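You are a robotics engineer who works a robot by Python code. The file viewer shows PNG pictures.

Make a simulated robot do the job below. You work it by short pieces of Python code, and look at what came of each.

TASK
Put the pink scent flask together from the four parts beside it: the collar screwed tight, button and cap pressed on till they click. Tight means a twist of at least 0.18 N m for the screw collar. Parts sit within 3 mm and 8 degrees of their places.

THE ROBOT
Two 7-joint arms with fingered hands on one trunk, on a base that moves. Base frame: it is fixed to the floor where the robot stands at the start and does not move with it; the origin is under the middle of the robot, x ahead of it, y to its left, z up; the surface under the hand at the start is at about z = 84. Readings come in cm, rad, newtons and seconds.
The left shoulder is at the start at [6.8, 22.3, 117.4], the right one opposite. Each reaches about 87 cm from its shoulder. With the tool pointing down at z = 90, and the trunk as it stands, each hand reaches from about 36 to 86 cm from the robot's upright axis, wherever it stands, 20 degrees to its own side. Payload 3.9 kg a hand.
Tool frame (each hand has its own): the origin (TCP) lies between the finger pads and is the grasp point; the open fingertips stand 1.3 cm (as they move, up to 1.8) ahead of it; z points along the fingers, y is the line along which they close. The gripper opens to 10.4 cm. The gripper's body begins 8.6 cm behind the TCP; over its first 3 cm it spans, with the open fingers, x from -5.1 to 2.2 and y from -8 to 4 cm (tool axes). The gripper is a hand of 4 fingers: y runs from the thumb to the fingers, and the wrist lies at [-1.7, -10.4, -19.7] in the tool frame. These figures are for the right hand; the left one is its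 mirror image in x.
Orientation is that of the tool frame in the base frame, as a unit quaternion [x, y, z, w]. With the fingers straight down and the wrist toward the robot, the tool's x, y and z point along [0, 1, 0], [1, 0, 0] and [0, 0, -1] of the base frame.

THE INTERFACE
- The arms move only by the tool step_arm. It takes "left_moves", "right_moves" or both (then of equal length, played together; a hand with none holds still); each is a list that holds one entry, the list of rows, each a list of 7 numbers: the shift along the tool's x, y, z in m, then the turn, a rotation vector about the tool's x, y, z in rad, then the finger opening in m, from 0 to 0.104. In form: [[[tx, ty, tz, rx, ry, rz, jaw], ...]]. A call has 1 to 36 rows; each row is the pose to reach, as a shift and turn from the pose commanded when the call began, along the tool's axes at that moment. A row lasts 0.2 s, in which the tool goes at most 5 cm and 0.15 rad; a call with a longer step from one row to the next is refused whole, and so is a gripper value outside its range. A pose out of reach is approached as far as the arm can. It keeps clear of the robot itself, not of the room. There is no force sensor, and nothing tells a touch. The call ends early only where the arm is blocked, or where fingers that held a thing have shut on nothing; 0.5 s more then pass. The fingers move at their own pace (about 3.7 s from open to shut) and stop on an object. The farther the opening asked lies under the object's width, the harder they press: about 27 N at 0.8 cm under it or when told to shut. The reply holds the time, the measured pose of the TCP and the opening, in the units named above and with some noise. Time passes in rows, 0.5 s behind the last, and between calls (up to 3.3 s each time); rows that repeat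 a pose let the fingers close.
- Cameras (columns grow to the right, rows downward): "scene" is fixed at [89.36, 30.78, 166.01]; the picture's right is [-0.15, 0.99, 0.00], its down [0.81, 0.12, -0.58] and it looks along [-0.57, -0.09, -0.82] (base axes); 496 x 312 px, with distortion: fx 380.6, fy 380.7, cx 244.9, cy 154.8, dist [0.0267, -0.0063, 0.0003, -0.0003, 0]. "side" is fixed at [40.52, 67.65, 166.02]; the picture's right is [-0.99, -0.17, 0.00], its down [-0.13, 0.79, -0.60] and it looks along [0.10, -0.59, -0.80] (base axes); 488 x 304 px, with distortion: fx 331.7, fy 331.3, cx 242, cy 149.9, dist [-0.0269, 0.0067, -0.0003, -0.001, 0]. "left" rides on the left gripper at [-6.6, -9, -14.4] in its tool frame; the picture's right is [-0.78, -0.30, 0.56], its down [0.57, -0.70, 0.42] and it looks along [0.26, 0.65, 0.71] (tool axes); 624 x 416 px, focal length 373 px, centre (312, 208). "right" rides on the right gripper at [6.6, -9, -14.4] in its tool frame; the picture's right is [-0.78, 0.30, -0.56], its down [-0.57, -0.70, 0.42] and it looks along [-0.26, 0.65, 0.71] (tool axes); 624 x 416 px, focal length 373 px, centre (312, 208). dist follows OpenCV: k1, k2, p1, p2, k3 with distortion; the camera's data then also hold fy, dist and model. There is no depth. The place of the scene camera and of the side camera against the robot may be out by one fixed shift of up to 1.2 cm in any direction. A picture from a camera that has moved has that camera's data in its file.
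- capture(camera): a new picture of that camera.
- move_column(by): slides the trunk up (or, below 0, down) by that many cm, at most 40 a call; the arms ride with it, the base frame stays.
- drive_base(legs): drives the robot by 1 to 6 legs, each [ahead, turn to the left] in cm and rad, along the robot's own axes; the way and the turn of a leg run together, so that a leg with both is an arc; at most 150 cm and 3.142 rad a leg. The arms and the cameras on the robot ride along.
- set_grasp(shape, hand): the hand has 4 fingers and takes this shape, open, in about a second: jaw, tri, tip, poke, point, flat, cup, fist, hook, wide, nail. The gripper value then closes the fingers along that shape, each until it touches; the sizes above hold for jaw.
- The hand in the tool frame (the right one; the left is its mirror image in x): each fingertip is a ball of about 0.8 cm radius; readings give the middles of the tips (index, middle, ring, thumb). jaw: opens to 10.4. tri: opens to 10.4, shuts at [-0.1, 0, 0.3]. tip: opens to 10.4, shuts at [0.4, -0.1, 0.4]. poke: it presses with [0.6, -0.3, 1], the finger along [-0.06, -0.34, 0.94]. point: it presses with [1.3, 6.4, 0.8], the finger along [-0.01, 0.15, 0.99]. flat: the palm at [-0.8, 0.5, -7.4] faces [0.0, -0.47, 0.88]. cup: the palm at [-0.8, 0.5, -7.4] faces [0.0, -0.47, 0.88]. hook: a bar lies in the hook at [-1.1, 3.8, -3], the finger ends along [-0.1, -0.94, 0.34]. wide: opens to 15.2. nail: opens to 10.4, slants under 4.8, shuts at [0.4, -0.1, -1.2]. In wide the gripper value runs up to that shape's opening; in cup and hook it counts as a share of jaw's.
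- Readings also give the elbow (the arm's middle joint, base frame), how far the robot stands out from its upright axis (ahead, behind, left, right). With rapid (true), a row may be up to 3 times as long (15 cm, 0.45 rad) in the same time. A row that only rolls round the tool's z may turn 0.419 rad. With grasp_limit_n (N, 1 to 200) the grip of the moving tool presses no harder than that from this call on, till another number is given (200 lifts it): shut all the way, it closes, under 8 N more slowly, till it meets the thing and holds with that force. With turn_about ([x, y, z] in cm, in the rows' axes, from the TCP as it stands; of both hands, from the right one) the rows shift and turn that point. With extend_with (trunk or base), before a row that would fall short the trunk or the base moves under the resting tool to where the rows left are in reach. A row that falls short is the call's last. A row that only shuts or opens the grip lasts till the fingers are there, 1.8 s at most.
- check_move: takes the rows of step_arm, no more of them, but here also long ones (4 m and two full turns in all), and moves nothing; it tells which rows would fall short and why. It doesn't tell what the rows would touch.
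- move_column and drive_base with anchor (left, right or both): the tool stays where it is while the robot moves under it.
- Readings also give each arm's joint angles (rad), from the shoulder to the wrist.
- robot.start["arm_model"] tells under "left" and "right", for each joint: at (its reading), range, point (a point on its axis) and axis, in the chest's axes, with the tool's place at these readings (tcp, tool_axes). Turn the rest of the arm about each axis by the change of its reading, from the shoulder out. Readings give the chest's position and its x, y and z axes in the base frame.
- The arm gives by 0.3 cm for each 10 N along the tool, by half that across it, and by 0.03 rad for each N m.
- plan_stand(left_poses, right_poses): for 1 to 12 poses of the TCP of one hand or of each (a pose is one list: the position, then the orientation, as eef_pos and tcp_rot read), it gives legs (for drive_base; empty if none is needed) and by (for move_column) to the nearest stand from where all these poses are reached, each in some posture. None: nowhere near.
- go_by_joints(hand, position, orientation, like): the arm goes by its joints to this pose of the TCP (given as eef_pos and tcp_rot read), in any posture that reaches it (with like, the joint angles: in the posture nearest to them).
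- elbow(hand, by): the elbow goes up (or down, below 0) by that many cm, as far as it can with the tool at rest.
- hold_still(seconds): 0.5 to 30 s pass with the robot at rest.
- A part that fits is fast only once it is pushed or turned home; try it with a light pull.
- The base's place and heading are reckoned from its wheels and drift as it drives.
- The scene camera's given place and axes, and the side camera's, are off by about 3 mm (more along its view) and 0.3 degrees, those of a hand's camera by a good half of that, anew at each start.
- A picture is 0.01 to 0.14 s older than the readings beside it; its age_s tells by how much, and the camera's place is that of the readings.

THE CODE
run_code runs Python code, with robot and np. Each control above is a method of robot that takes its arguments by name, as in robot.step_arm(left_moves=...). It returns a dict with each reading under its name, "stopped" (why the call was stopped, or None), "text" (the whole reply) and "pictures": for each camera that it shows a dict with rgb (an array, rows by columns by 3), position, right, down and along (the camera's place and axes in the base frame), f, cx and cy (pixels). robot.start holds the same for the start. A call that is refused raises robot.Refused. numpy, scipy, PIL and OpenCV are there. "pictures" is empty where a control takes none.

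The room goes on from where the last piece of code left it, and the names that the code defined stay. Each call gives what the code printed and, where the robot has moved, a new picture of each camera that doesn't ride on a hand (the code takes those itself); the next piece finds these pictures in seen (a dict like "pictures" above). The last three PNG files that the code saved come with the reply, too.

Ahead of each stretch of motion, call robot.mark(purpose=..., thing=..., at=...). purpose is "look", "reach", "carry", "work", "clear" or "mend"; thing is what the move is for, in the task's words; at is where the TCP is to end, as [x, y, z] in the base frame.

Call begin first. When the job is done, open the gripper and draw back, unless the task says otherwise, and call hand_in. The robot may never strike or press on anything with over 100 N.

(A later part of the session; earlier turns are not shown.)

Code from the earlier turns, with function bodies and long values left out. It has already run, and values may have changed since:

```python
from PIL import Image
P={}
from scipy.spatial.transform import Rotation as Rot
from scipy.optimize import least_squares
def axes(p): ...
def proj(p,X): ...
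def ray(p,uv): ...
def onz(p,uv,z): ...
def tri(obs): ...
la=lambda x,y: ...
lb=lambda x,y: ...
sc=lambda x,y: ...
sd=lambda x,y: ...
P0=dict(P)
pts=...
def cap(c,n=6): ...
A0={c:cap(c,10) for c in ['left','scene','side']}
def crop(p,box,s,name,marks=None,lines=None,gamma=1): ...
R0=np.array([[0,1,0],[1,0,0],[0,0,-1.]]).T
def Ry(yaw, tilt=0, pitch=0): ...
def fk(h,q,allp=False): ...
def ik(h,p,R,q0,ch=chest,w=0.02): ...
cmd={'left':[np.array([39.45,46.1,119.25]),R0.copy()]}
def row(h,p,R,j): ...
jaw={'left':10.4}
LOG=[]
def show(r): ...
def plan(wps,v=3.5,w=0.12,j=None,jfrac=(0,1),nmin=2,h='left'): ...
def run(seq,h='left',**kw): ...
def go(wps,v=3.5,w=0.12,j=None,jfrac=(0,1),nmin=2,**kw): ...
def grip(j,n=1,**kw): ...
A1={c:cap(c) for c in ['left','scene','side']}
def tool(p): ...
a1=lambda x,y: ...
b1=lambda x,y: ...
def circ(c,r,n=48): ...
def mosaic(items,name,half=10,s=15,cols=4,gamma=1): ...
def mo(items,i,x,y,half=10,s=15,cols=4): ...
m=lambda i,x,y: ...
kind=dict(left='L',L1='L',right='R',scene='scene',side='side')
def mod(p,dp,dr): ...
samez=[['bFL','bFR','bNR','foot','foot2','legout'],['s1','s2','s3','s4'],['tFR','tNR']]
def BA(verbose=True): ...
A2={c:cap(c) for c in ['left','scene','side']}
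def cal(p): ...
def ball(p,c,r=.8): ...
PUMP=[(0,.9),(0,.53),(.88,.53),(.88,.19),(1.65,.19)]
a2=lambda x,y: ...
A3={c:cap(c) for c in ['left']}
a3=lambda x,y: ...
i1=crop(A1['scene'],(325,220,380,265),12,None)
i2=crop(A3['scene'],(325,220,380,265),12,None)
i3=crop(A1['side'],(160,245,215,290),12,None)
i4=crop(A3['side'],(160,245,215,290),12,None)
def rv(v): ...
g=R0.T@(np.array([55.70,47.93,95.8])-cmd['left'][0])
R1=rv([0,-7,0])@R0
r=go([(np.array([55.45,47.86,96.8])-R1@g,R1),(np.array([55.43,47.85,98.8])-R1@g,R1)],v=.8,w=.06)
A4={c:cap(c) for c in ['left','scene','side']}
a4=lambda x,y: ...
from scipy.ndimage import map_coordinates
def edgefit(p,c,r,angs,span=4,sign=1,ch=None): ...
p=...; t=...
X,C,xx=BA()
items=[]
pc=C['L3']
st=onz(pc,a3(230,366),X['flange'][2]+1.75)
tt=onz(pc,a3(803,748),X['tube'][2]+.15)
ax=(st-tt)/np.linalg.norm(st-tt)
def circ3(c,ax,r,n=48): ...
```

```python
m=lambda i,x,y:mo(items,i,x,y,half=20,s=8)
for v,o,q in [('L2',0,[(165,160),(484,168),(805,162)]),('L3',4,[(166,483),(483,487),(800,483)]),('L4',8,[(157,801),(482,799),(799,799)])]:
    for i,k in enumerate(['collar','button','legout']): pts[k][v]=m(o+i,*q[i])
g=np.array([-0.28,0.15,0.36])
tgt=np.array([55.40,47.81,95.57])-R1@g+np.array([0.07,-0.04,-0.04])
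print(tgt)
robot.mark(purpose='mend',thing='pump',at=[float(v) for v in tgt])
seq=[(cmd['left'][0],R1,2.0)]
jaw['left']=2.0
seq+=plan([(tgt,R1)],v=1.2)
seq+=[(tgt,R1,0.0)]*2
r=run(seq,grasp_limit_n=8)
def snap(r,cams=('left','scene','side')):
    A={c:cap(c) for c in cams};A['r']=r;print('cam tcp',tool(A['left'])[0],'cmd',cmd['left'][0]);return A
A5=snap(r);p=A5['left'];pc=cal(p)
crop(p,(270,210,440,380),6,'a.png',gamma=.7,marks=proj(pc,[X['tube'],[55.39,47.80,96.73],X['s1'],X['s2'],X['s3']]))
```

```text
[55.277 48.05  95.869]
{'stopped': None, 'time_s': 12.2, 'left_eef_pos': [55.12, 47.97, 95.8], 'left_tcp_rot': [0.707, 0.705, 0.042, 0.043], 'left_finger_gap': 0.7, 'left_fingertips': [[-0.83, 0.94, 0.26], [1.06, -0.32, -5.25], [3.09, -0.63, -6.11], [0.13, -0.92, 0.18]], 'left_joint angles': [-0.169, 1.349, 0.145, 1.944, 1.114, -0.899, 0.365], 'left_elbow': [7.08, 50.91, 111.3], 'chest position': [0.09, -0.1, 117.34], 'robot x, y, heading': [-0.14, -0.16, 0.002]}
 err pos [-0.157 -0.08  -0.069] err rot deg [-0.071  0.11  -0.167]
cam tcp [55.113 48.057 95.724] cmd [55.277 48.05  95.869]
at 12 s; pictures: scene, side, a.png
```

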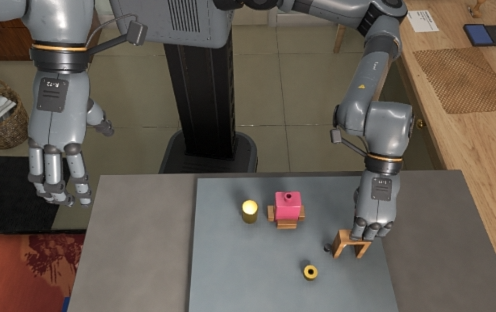

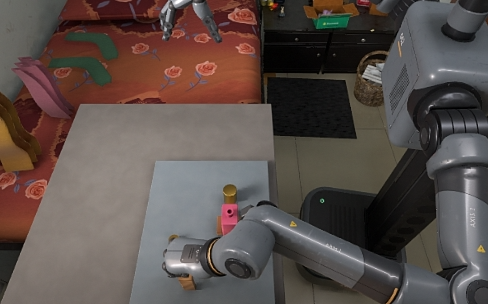

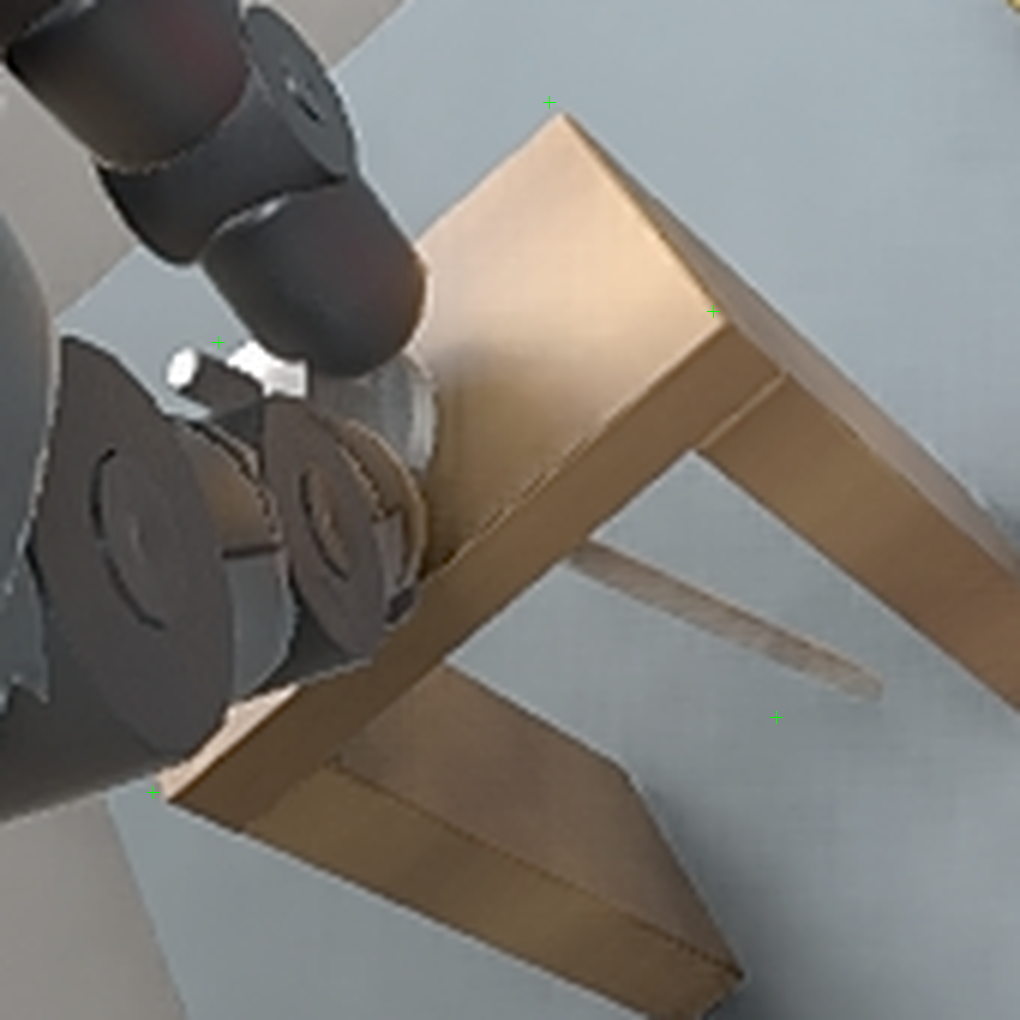

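```python
a5=a4
def fixcam(p,obs,sp=.07,sr=.0012):
    pc=cal(p)
    f=lambda x:np.r_[x[:3]/sp,x[3:]/sr,np.concatenate([(proj(mod(pc,x[:3],x[3:]),Y)[0]-uv)/.35 for Y,uv in obs])]
    s=least_squares(f,np.zeros(6),x_scale=[sp]*3+[sr]*3);q=mod(pc,s.x[:3],s.x[3:]);print('fix',q['position']-pc['position'],np.degrees(s.x[3:]),'cost',round(s.cost,1));return q
ob5=dict(s1=a5(563,112),s2=a5(727,321),s3=a5(167,800),foot2=a5(747,974))
pc=fixcam(A5['left'],[(X[k],uv) for k,uv in ob5.items()])
st=onz(pc,a5(182,370),96.85);tt=onz(pc,a5(872,688),87.12);print(st,tt)
t,R=tool(pc);print(t)
for z in (95.2,95.6,96.0):
    a=st+(tt-st)*(st[2]-z)/(st[2]-tt[2]);print(a,R.T@(a-t))
ax=(st-tt)/np.linalg.norm(st-tt)
tips=np.array(A5['r']['left_fingertips'])@R.T+t;print(tips)
crop(A5['left'],(285,245,355,325),13,'a.png',gamma=.55,lines=[proj(pc,circ3(st+ax*(h-1.68),ax,r_)) for h,r_ in PUMP]+[ball(pc,tips[0]),ball(pc,tips[3])])
crop(A4['left'],(285,245,355,325),13,'b.png',gamma=.5)
i1=crop(A1['side'],(140,225,215,285),12,None,gamma=.6);i2=crop(A0['side'],(155,0,230,60),12,None,gamma=.6)
Image.fromarray(np.vstack([i1,i2])).save('c.png')
```

```text
fix [0.042 0.022 0.125] [ 0.013  0.039 -0.025] cost 3.5
[55.423 48.215 96.85 ] [55.227 46.753 87.12 ]
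[55.193 48.098 95.833]
[55.39  47.967 95.2  ] [-0.133  0.117  0.652]
[55.398 48.027 95.6  ] [-0.071  0.175  0.256]
[55.406 48.087 96.   ] [-0.01   0.232 -0.139]
[[ 56.158  47.268  95.689]
 [ 54.227  49.142 101.007]
 [ 53.813  51.169 101.828]
 [ 54.302  48.228  95.541]]
at 12 s; pictures: a.png, b.png, c.png
```

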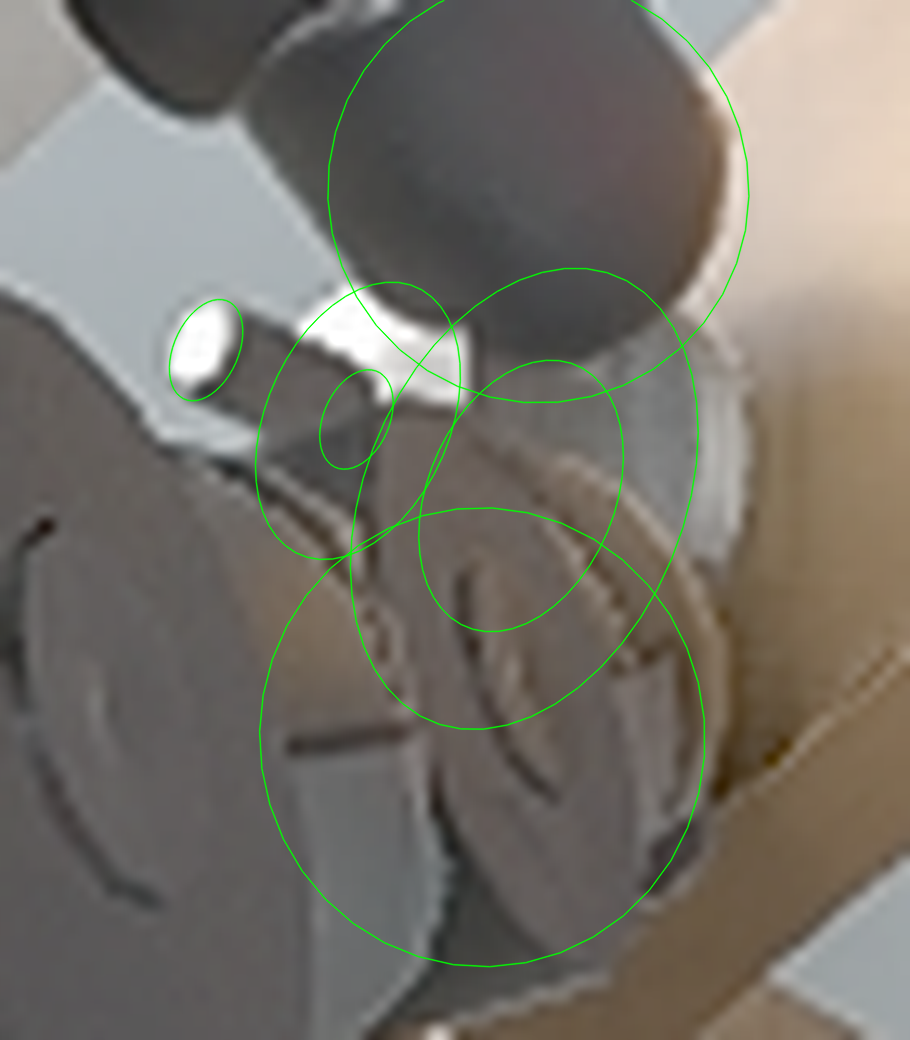

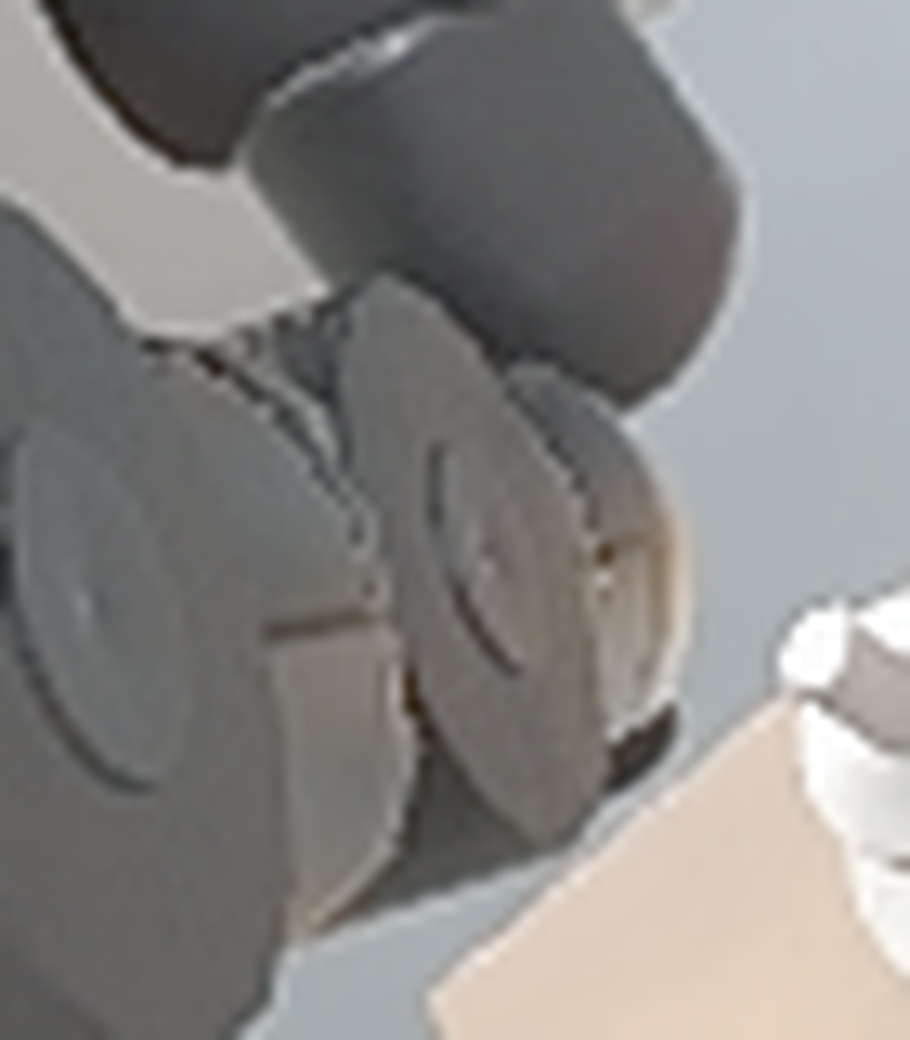

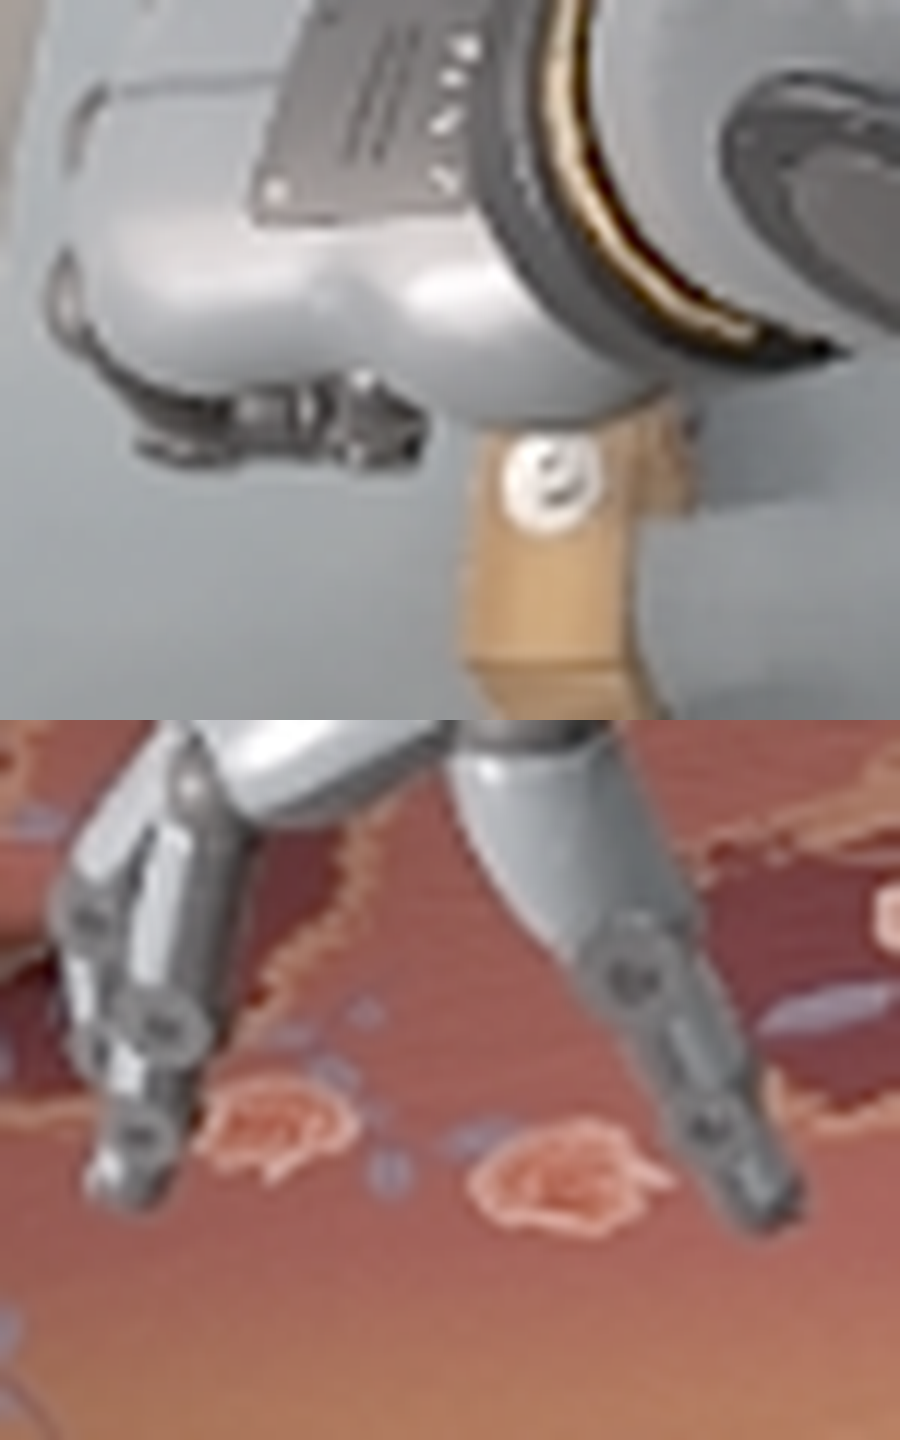

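```python
P['L5']=A5['left'];kind['L5']='L'
for k,uv in ob5.items(): pts[k]['L5']=uv
robot.mark(purpose='mend',thing='pump',at=[55.2,47.7,95.95])
c0=cmd['left'][0].copy()
up=np.array([55.22,47.68,97.7])
r=run([(c0,R1,2.2),(c0+[0,0,.8],R1,2.6),(up,R1,3.0)])
r=robot.set_grasp(shape='tri',hand='left');print(r['left_fingertips']);jaw['left']=10.4
r=run([(up,R1,5.5),(up,R1,2.2),(up-[0,0,.5],R1,2.0)])
A6=snap(r);p=A6['left'];pc=cal(p);t,R=tool(p)
tips=np.array(r['left_fingertips'])@R.T+t
crop(p,(260,210,440,380),6,'a.png',gamma=.7,marks=proj(pc,[X['tube'],[55.39,47.80,96.73],X['s1'],X['s2'],X['s3']]),lines=[ball(pc,tips[i]) for i in (0,1,3)])
```

```text
{'stopped': None, 'time_s': 14.1, 'left_eef_pos': [54.9, 47.62, 97.61], 'left_tcp_rot': [0.706, 0.706, 0.043, 0.043], 'left_finger_gap': 2.91, 'left_fingertips': [[-0.88, 2.16, 0.53], [1.06, -0.33, -4.63], [3.06, -0.68, -5.32], [0.06, -2.28, 0.26]], 'left_joint angles': [-0.169, 1.368, 0.183, 1.962, 1.138, -0.934, 0.374], 'left_elbow': [7.19, 50.66, 111.58], 'chest position': [0.07, -0.11, 117.34], 'robot x, y, heading': [-0.14, -0.16, 0.002]}
 err pos [-0.32 -0.06 -0.09] err rot deg [0.    0.029 0.   ]
[[-1.23, 5.81, 0.36], [1.06, 5.36, 0.35], [3.06, -0.68, -5.32], [-0.06, -5.93, 0.08]]
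{'stopped': None, 'time_s': 18.1, 'left_eef_pos': [55.07, 47.92, 97.21], 'left_tcp_rot': [0.706, 0.706, 0.042, 0.043], 'left_finger_gap': 1.9, 'left_fingertips': [[-0.72, 1.76, 0.37], [1.09, 1.77, 0.42], [3.06, -0.68, -5.32], [-0.05, -1.9, 0.32]], 'left_joint angles': [-0.169, 1.363, 0.173, 1.958, 1.133, -0.925, 0.37], 'left_elbow': [7.35, 51.17, 111.52], 'chest position': [0.08, -0.08, 117.34], 'robot x, y, heading': [-0.14, -0.16, 0.002]}
 err pos [-0.15  0.24  0.01] err rot deg [-0.081  0.11  -0.005]
cam tcp [55.163 47.802 97.132] cmd [55.22 47.68 97.2 ]
at 18 s; pictures: scene, side, a.png
```

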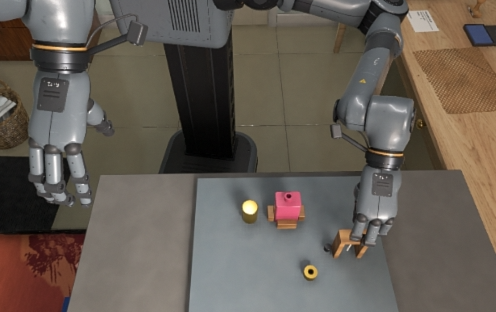

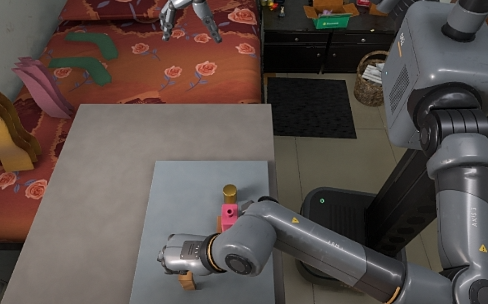

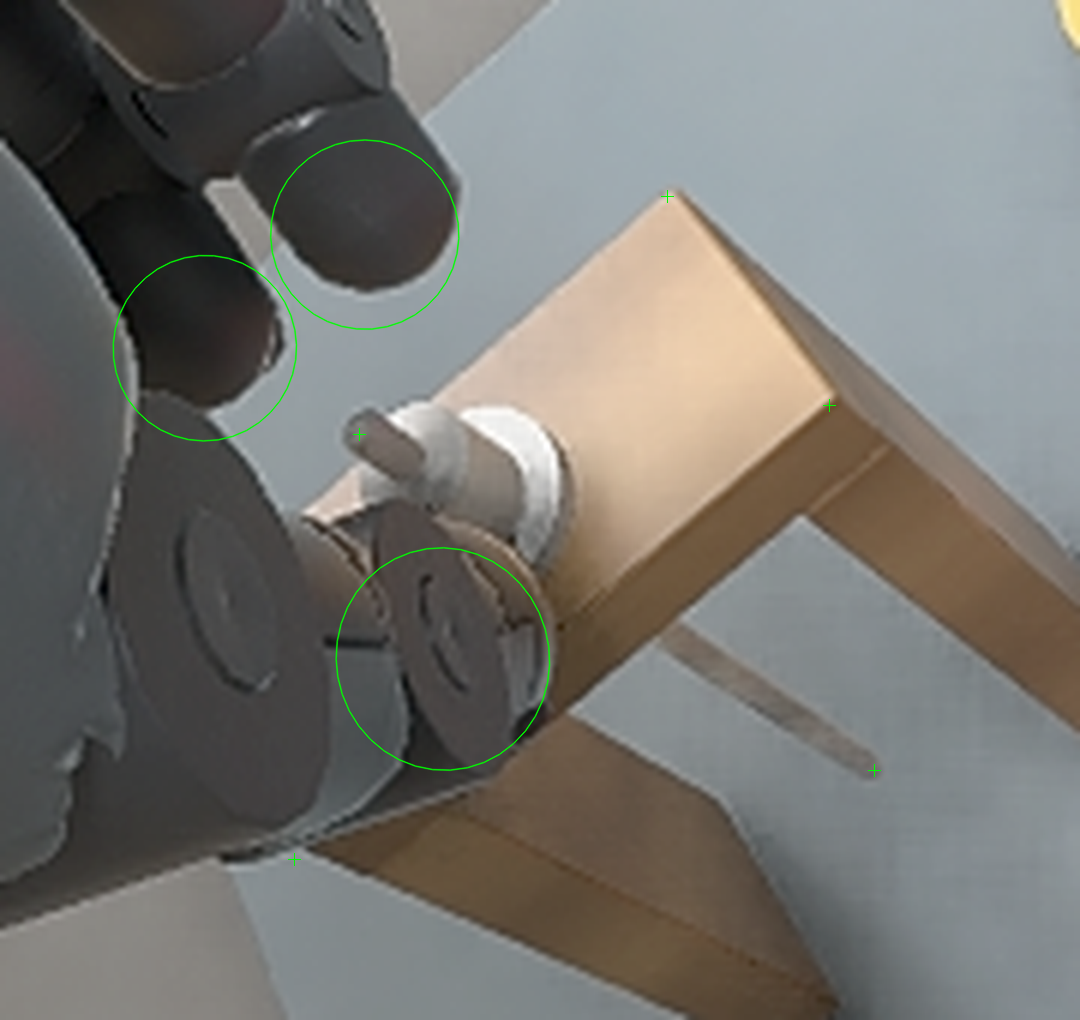

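```python
a6=lambda x,y:np.array([260+x/6,210+y/6])
P['L6']=A6['left'];kind['L6']='L'
for k,uv in dict(s1=a6(672,188),s2=a6(834,399),foot2=a6(843,1003)).items(): pts[k]['L6']=uv
import inspect
def BA(verbose=True,sp=.07):
    names=[k for k in pts if len(pts[k])>1]; views=[v for v in kind if kind[v] in 'LR']
    X0=np.array([tri([(P[c],uv) for c,uv in pts[k].items()])[0] for k in names])
    ks=['L','R','scene','side']; n0=27+6*len(views)
    sig=np.r_[.12,.12,.2,[.0025]*3,.12,.12,.2,[.0025]*3,[.2,.2,.4],[.004]*3,[.2,.2,.4],[.004]*3,[.6]*3,np.tile([sp]*3+[.0012]*3,len(views))]
    def cams(x):
        C={}
        for v,k in kind.items():
            i=ks.index(k)*6; d=x[i:i+6].copy()
            if v in views: j=27+6*views.index(v); d+=x[j:j+6]
            C[v]=mod(P[v],d[:3],d[3:])
            if k in('scene','side'): C[v]['position']=C[v]['position']+x[24:27]
        return C
    idx={v:[i for i,k in enumerate(names) if v in pts[k]] for v in kind}
    uvs={v:np.array([pts[names[i]][v] for i in idx[v]]) for v in kind}
    def f(x):
        C=cams(x);X=x[n0:].reshape(-1,3);res=[x[:n0]/sig]
        for v in kind:
            if idx[v]: res.append(((proj(C[v],X[idx[v]])-uvs[v])/.35).ravel())
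        for g in samez:
            z=np.array([X[names.index(k),2] for k in g if k in names]);res.append((z-z.mean())/.03)
        return np.concatenate(res)
    s=least_squares(f,np.r_[np.zeros(n0),X0.ravel()],x_scale=np.r_[sig,np.ones(X0.size)*.2],loss='soft_l1',f_scale=2,ftol=1e-5)
    sdv=np.sqrt(np.diag(np.linalg.inv(s.jac.T@s.jac)))
    X=dict(zip(names,s.x[n0:].reshape(-1,3)));C=cams(s.x)
    print('cost',s.cost,'L',s.x[:3],np.degrees(s.x[3:6]),'sd',sdv[:3],'shift',s.x[24:27])
    if verbose:
        for k,e in zip(names,sdv[n0:].reshape(-1,3)): print(k,X[k],e,round(max(np.abs(proj(C[v],X[k])[0]-uv).max() for v,uv in pts[k].items()),2))
    return X,C,s.x
X,C,xx=BA()
def fkr(r):
    a,b=fk('left',r['left_joint angles']);M=np.array(r['chest axes']).T;return M@a+r['chest position'],M@b
for v,A in zip(['L1','L2','L3','L4','L5','L6'],[A1,A2,A3,A4,A5,A6]):
    c=[l[1][0] for l in LOG if l[0] is A['r']][0]
    print(v,'vis',tool(mod(C[v],-xx[:3],-xx[3:6]))[0]-c,'cam',tool(P[v])[0]-c,'read',A['r']['left_eef_pos']-c,'fk',fkr(A['r'])[0]-c)
for l in LOG: print(fkr(l[0])[0]-l[1][0],l[0]['left_eef_pos']-l[1][0])
st=onz(C['L6'],a6(361,429),X['flange'][2]+1.68);t,R=tool(mod(C['L6'],-xx[:3],-xx[3:6]));print(st,t)
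```

```text
cost 28.49332439537267 L [-0.008 -0.017  0.106] [0.007 0.019 0.002] sd [0.107 0.109 0.172] shift [-0.159  0.047  0.198]
collar [61.57  40.294 87.748] [0.154 0.12  0.2  ] 0.21
cap [50.254 25.876 90.775] [0.146 0.128 0.212] 0.42
neck [48.693 34.034 95.097] [0.144 0.12  0.198] 0.18
button [55.48  43.745 87.255] [0.147 0.122 0.214] 0.46
flange [55.484 47.829 94.955] [0.145 0.126 0.187] 0.18
s1 [57.34  45.118 94.693] [0.144 0.119 0.172] 0.35
s2 [54.616 44.664 94.69 ] [0.141 0.118 0.173] 0.53
s3 [53.646 50.518 94.691] [0.142 0.13  0.172] 0.66
s4 [56.383 50.979 94.689] [0.146 0.132 0.173] 0.36
tube [55.53  47.796 86.829] [0.149 0.13  0.223] 0.41
foot [53.659 50.476 85.928] [0.147 0.136 0.204] 0.37
legout [54.659 44.654 85.93 ] [0.145 0.124 0.205] 0.34
foot2 [53.829 49.586 85.928] [0.146 0.135 0.204] 0.42
bFL [67.251 58.262 85.928] [0.182 0.164 0.205] 0.05
bFR [74.244 17.149 85.927] [0.178 0.14  0.204] 0.14
bNR [41.805 11.685 85.929] [0.18  0.179 0.205] 0.06
tFR [108.244  -2.357  84.283] [0.365 0.236 0.309] 0.04
tNR [ 43.427 -13.283  84.282] [0.205 0.301 0.309] 0.04
L1 vis [-0.084 -0.049  0.059] cam [-0.104  0.004  0.034] read [-0.12 -0.01  0.13] fk [-0.112 -0.216  0.133]
L2 vis [-0.088  0.135  0.018] cam [-0.104  0.194  0.06 ] read [-0.22  0.11  0.  ] fk [-0.114 -0.045  0.035]
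L3 vis [-0.102 -0.04   0.021] cam [-0.088  0.006  0.045] read [-0.14 -0.01  0.06] fk [-0.127 -0.166  0.066]
L4 vis [0.013 0.113 0.009] cam [-0.024  0.02   0.031] read [-0.124 -0.03  -0.086] fk [-0.038 -0.096  0.028]
L5 vis [-0.118  0.024 -0.054] cam [-0.164  0.007 -0.145] read [-0.157 -0.08  -0.069] fk [-0.168 -0.155 -0.049]
L6 vis [-0.129  0.164 -0.053] cam [-0.057  0.122 -0.068] read [-0.15  0.24  0.01] fk [-0.17  -0.038 -0.013]
[-0.112 -0.216  0.133] [-0.12 -0.01  0.13]
[-0.114 -0.045  0.035] [-0.22  0.11  0.  ]
[-0.127 -0.166  0.066] [-0.14 -0.01  0.06]
[-0.038 -0.096  0.028] [-0.124 -0.03  -0.086]
[-0.168 -0.155 -0.049] [-0.157 -0.08  -0.069]
[-0.186 -0.105  0.003] [-0.32 -0.06 -0.09]
[-0.17  -0.038 -0.013] [-0.15  0.24  0.01]
[55.469 47.876 96.635] [55.091 47.844 97.147]
at 18 s; pictures: none, as the robot has not moved
```

```python
R2=rv([0,-3,0])@R0
tgt=np.array([55.33,47.70,95.88])
seq=plan([(tgt,R2)],v=1.0)
seq+=[(tgt,R2,0.0)]*2
r=run(seq,grasp_limit_n=5)
A7=snap(r);p=A7['left'];pc=cal(p);t,R=tool(p);print(fkr(r)[0]+[.035,.175,-.035])
tips=np.array(r['left_fingertips'])@R.T+t
crop(p,(260,210,440,380),6,'a.png',gamma=.6,marks=proj(pc,[X['tube'],st,X['s1'],X['s2'],X['s3']]),lines=[ball(pc,tips[i]) for i in (0,1)])
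```

```text
{'stopped': None, 'time_s': 20.9, 'left_eef_pos': [55.15, 47.73, 96.07], 'left_tcp_rot': [0.707, 0.707, 0.017, 0.018], 'left_finger_gap': 0.41, 'left_fingertips': [[-0.68, 0.72, 0.39], [1.04, 0.83, 0.38], [2.95, -0.67, -5.94], [0.01, -1.06, 0.23]], 'left_joint angles': [-0.087, 1.389, 0.087, 1.915, 1.175, -0.969, 0.361], 'left_elbow': [8.42, 51.03, 112.32], 'chest position': [0.08, -0.1, 117.34], 'robot x, y, heading': [-0.14, -0.16, 0.002]}
 err pos [-0.18  0.03  0.19] err rot deg [-0.081  0.164 -0.002]
cam tcp [55.291 47.766 96.033] cmd [55.33 47.7  95.88]
[55.267 47.743 96.091]
at 21 s; pictures: scene, side, a.png
```

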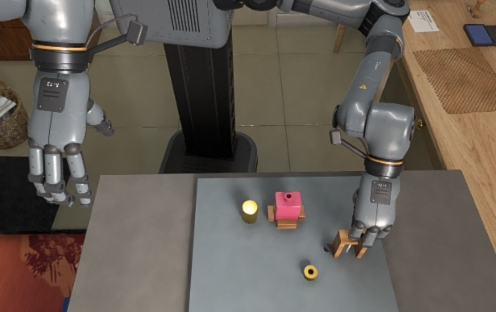

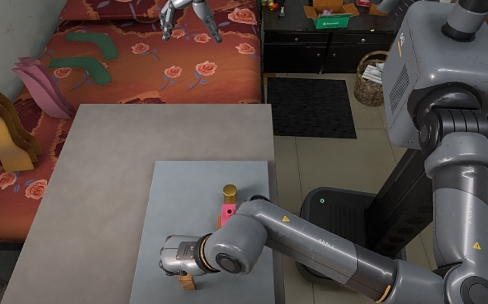

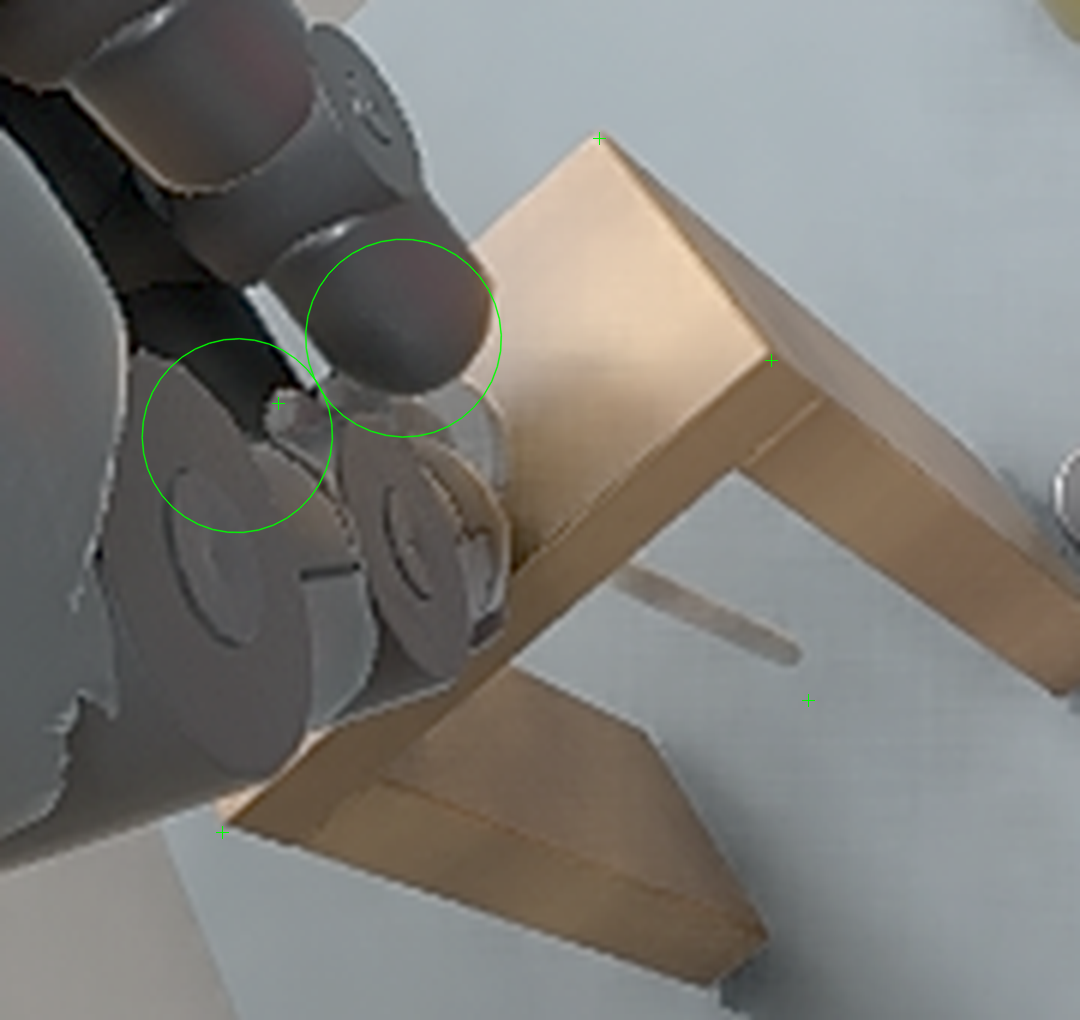

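```python
c0=cmd['left'][0].copy();tgt=np.array([55.38,47.68,95.72])
seq=[(c0,R2,1.3),(tgt,R2,1.3),(tgt,R2,0),(tgt,R2,0),(tgt+[0,0,.4],R2,0),(tgt+[0,0,1.2],R2,0),(tgt+[0,0,2.2],R2,0),(tgt+[0,0,3.0],R2,0)]
r=run(seq,grasp_limit_n=5)
A8=snap(r);p=A8['left'];pc=cal(p);t,R=tool(p);print(fkr(r)[0]+[.035,.175,-.035])
crop(p,(260,210,440,380),6,'a.png',gamma=.6,marks=proj(pc,[X['flange'],X['s1'],X['s2'],X['s3']]))
```

```text
{'stopped': None, 'time_s': 24.5, 'left_eef_pos': [55.26, 47.68, 98.75], 'left_tcp_rot': [0.707, 0.707, 0.017, 0.018], 'left_finger_gap': 0.65, 'left_fingertips': [[-0.68, 0.98, 0.43], [1.1, 0.95, 0.36], [2.94, -0.56, -6.07], [0.01, -1.06, 0.23]], 'left_joint angles': [-0.072, 1.417, 0.129, 1.92, 1.22, -1.016, 0.36], 'left_elbow': [8.76, 51.23, 113.04], 'chest position': [0.09, -0.08, 117.34], 'robot x, y, heading': [-0.14, -0.16, 0.002]}
 err pos [-0.12  0.    0.03] err rot deg [-0.081  0.164 -0.002]
cam tcp [55.254 47.656 98.759] cmd [55.38 47.68 98.72]
[55.343 47.705 98.648]
at 24 s; pictures: scene, side, a.png
```

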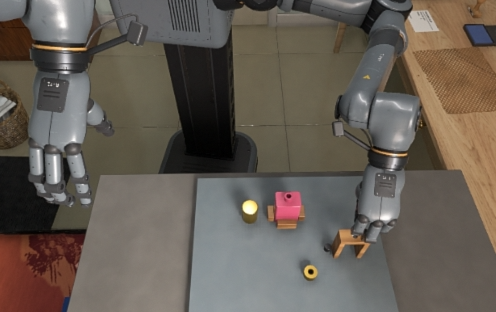

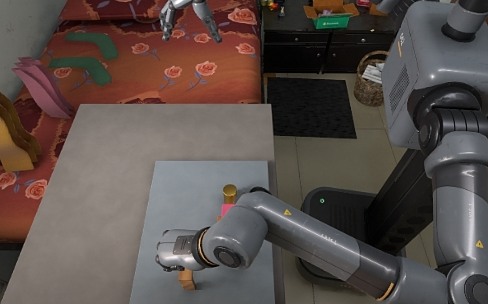

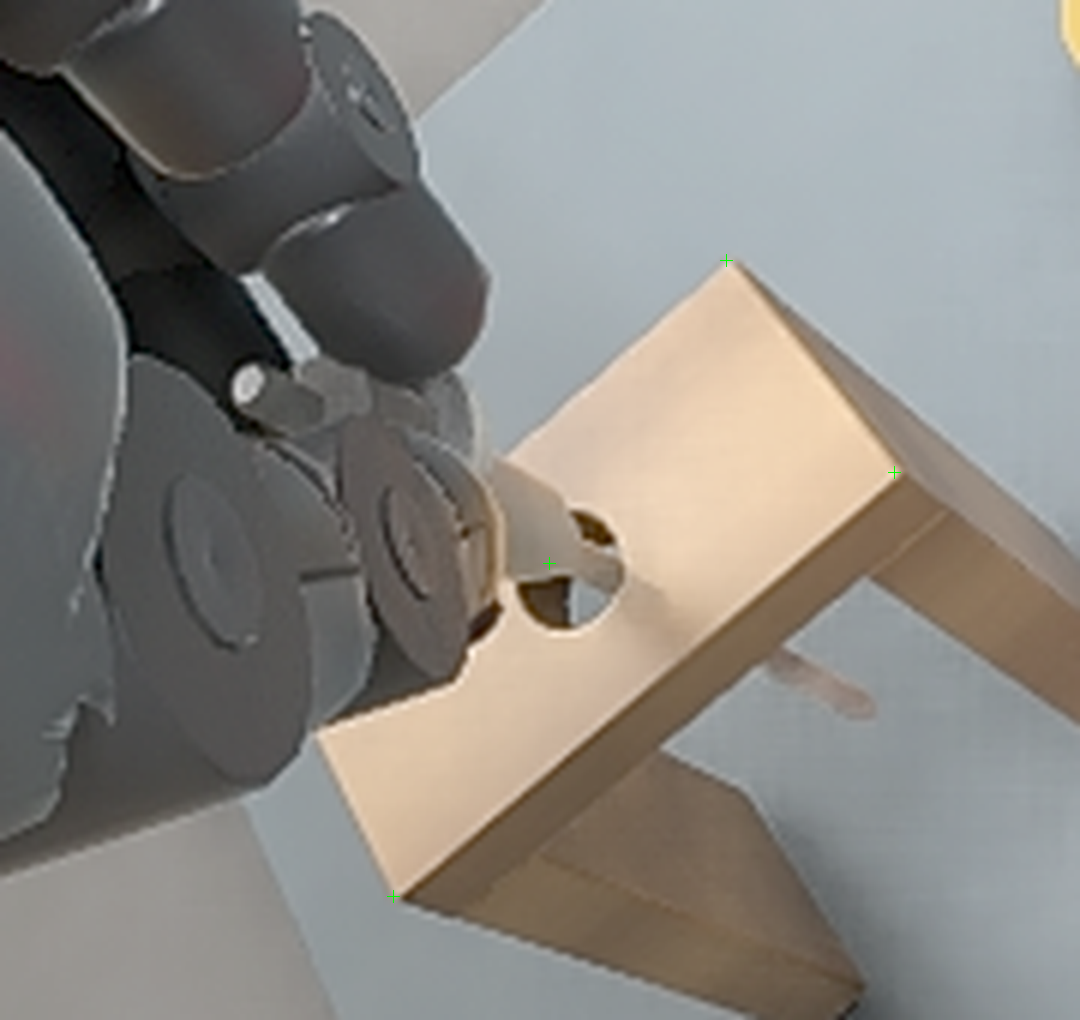

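```python
def tray(uv):
    # ray of the left camera in the tool frame (calibrated)
    p=P0['left'];t,R=tool(p);o,d=ray(cal(p),uv);return R.T@(o-t),R.T@d
def inhand(uv_s,uv_t,L=9.81,g=np.array([.12,.2,.35])):
    o,d1=tray(uv_s);_,d2=tray(uv_t)
    def f(x):
        a=o+d1*x[0];b=o+d2*x[1];c=a+(b-a)*(g[2]-a[2])/(b[2]-a[2]);return np.r_[(np.linalg.norm(a-b)-L)*3,(c-g)[:2]]
    s=least_squares(f,[17,26]);return o+d1*s.x[0],o+d2*s.x[1],s.fun
sT,tT,e=inhand(a6(248,385),a6(862,708));print(sT,tT,e)
ax=R2@(tT-sT);ax/=np.linalg.norm(ax);print(ax,cmd['left'][0]+R2@tT)
def align(a,b=[0,0,-1]):
    c=np.cross(a,b);return Rot.from_rotvec(c/np.linalg.norm(c)*np.arcsin(np.linalg.norm(c))).as_matrix()
R3=align(ax)@R2
off=np.array([-.09,.04,0])
c0=cmd['left'][0].copy()
w1=np.array([55.48,47.83,95.9])-R3@tT-off
w2=np.array([53.5,44,97.2])-R3@tT-off
w3=X['neck']+[0,0,1.3]-R3@tT-off
print(w1,w2,w3)
assert np.linalg.norm(ax[:2])<.12
robot.mark(purpose='carry',thing='pump',at=[float(v) for v in w3-[0,0,9]])
r=go([(w1,R3,2),(w2,R3,2.5),(w3,R3,2.5)])
A9=snap(r);p=A9['left'];pc=cal(p);t,R=tool(p);print(fkr(r)[0]+[.035,.175,-.035])
crop(p,(270,220,500,416),5,'a.png',gamma=.8,marks=proj(pc,[X['neck']]))
crop(A9['scene'],(255,155,335,235),12,'b.png')
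crop(A9['side'],(195,175,275,255),12,'c.png')
```

```text
[ 0.184  0.346 -0.835] [-0.534 -0.715  8.891] [ 0.    -0.023  0.017]
[-0.056 -0.073 -0.996] [55.131 47.146 89.804]
[ 55.317  47.669 104.831] [ 53.337  43.839 106.131] [ 48.53   33.873 105.328]
{'stopped': None, 'time_s': 27.2, 'left_eef_pos': [48.26, 33.75, 105.35], 'left_tcp_rot': [0.706, 0.705, 0.064, 0.013], 'left_finger_gap': 0.65, 'left_fingertips': [[-0.65, 0.79, 0.42], [1.1, 0.95, 0.36], [2.98, -0.52, -6.19], [0.01, -1.06, 0.23]], 'left_joint angles': [-0.244, 1.435, 0.375, 2.449, 1.025, -1.251, 0.784], 'left_elbow': [6.54, 51.32, 114.42], 'chest position': [0.09, -0.09, 117.34], 'robot x, y, heading': [-0.14, -0.16, 0.002]}
 err pos [-0.27  -0.123  0.022] err rot deg [-0.066 -0.025  0.024]
cam tcp [ 48.385  33.974 105.352] cmd [ 48.53   33.873 105.328]
[ 48.415  33.919 105.372]
at 27 s; pictures: scene, side, a.png, b.png, c.png
```

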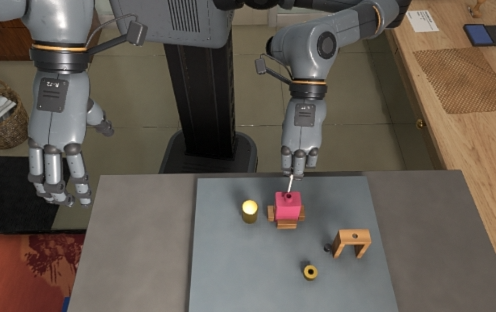

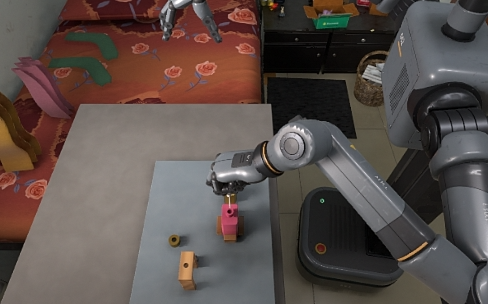

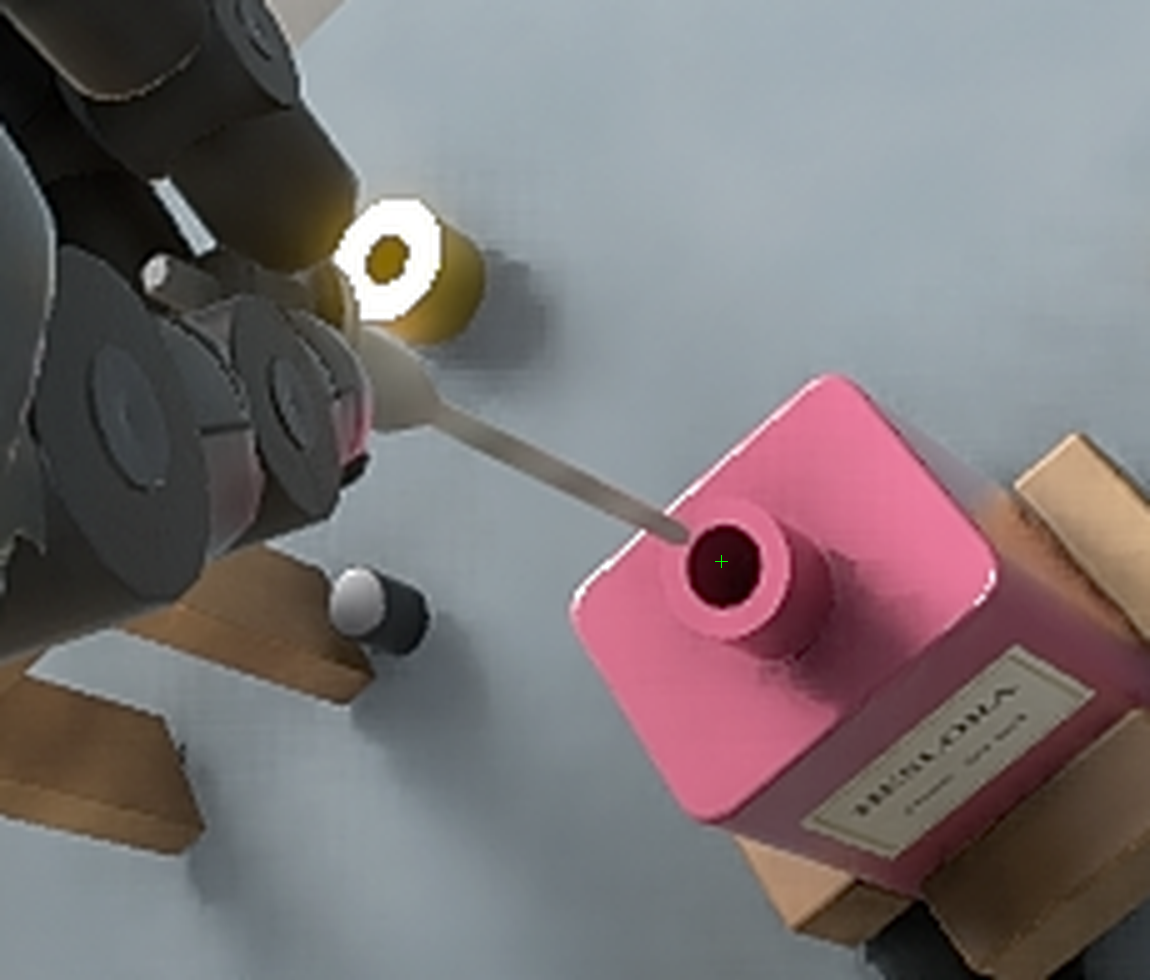

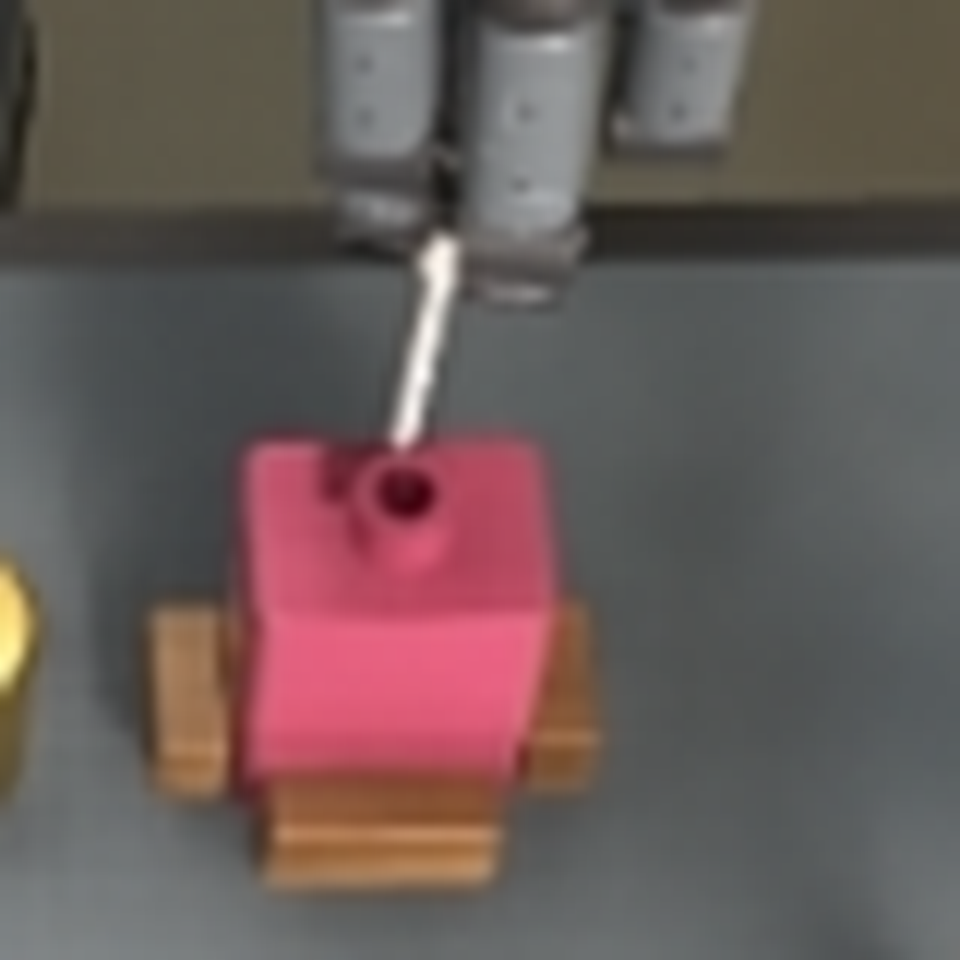

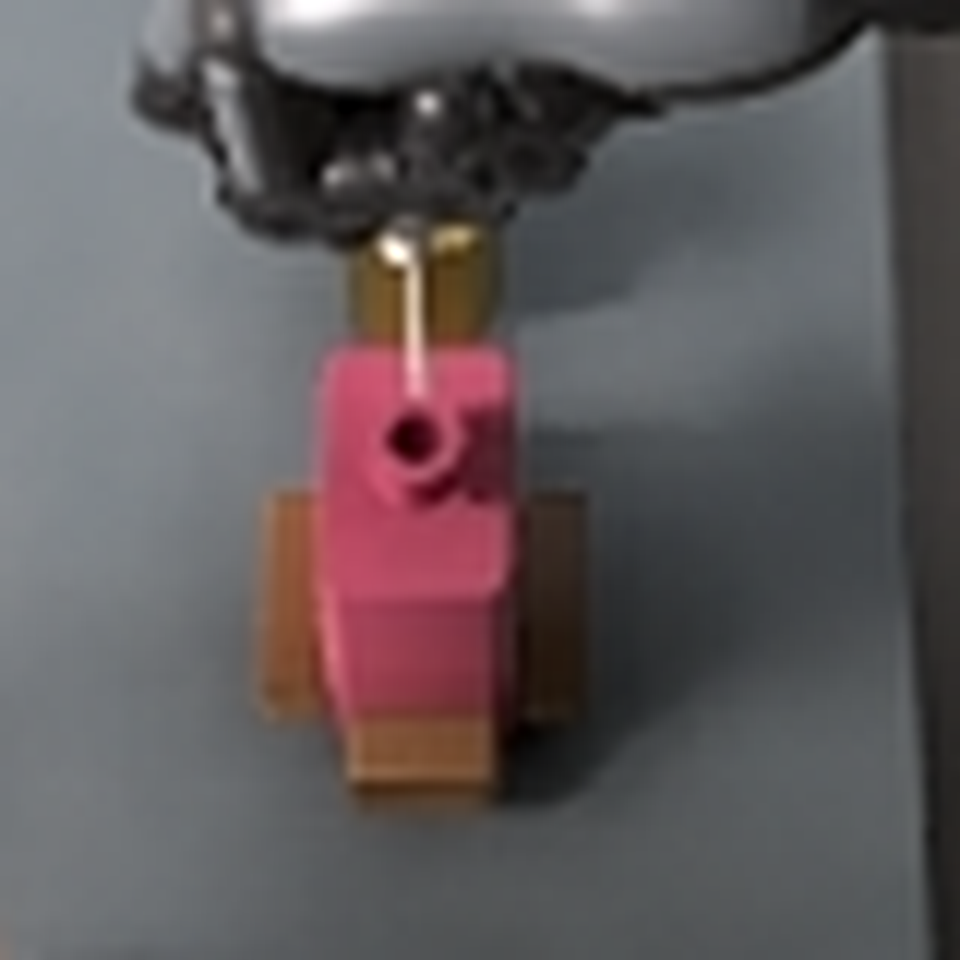

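```python
a9=lambda x,y:np.array([270+x/5,220+y/5]);b9=lambda x,y:np.array([255+x/12,155+y/12]);c9=lambda x,y:np.array([195+x/12,175+y/12])
P['L9']=A9['left'];kind['L9']='L'
for k,uv in dict(neck=a9(724,566),collar=a9(388,259),button=a9(358,602),legout=a9(375,677),foot2=a9(205,826),foot=a9(180,854)).items(): pts[k]['L9']=uv
pts['neck']['side']=c9(413,437);pts['neck']['scene']=b9(407,493)
pts['tip9']=dict(L9=a9(679,533),scene=b9(402,444),side=c9(417,398))
pts['lab1']=dict(L9=a9(1018,645),left=lb(545,504));pts['lab2']=dict(L9=a9(802,824),left=lb(336,675))
pts['lab3']=dict(L9=a9(1096,694),left=lb(568,585));pts['lab4']=dict(L9=a9(891,859),left=lb(368,746))
pts['nest1']=dict(L9=a9(795,932),left=lb(110,716))
X,C,xx=BA()
t,R=tool(mod(C['L9'],-xx[:3],-xx[3:6]));print('tcp',t,'tip pred',t+R@tT,'stem',t+R@sT)
pc=C['L9'];N=X['neck']
stw=t+R@sT;axw=(stw-X['tip9']);axw/=np.linalg.norm(axw)
crop(P['L9'],(290,255,450,365),7,'a.png',lines=[proj(pc,circ(N+[0,0,h],r_)) for h,r_ in [(0,.55),(0,.97),(-1.3,.97)]]+[proj(pc,circ3(stw+axw*(h-1.68),axw,r_)) for h,r_ in PUMP+[(-.2,.9),(-2,.42)]])
```

```text
cost 219.28565290459366 L [ 0.003 -0.024  0.134] [0.    0.025 0.001] sd [0.106 0.108 0.173] shift [-0.159  0.038  0.14 ]
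collar [61.547 40.288 87.798] [0.148 0.118 0.18 ] 0.29
cap [50.224 25.88  90.826] [0.146 0.125 0.198] 0.41
neck [48.667 34.024 95.103] [0.141 0.115 0.171] 0.16
button [55.444 43.728 87.388] [0.144 0.119 0.185] 0.52
flange [55.469 47.802 94.997] [0.144 0.122 0.178] 0.16
s1 [57.319 45.099 94.738] [0.142 0.117 0.163] 0.38
s2 [54.604 44.647 94.736] [0.14  0.116 0.164] 0.53
s3 [53.641 50.48  94.733] [0.141 0.125 0.164] 0.69
s4 [56.367 50.942 94.732] [0.145 0.127 0.164] 0.36
tube [55.517 47.769 86.895] [0.148 0.126 0.21 ] 0.51
foot [53.657 50.429 86.004] [0.145 0.129 0.185] 0.42
legout [54.642 44.637 86.025] [0.144 0.121 0.185] 0.31
foot2 [53.821 49.546 86.022] [0.145 0.128 0.185] 0.52
bFL [67.194 58.196 86.015] [0.172 0.152 0.186] 0.07
bFR [74.163 17.161 86.013] [0.171 0.137 0.185] 0.15
bNR [41.789 11.736 86.016] [0.178 0.172 0.186] 0.05
tFR [108.083  -2.306  84.386] [0.345 0.228 0.292] 0.06
tNR [ 43.395 -13.18   84.385] [0.202 0.283 0.292] 0.05
tip9 [48.59  33.851 96.642] [0.142 0.117 0.172] 0.31
lab1 [47.092 31.831 92.263] [0.147 0.116 0.209] 0.15
lab2 [46.489 35.563 92.205] [0.145 0.119 0.201] 0.32
lab3 [47.05  31.846 89.351] [0.15  0.118 0.231] 0.32
lab4 [46.461 35.589 89.289] [0.146 0.12  0.213] 0.17
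nest1 [48.609 40.504 81.151] [0.181 0.182 0.43 ] 31.72
tcp [ 48.407  33.986 105.333] tip pred [48.69  34.115 96.403] stem [ 48.658  34.107 106.213]
at 27 s; pictures: a.png
```

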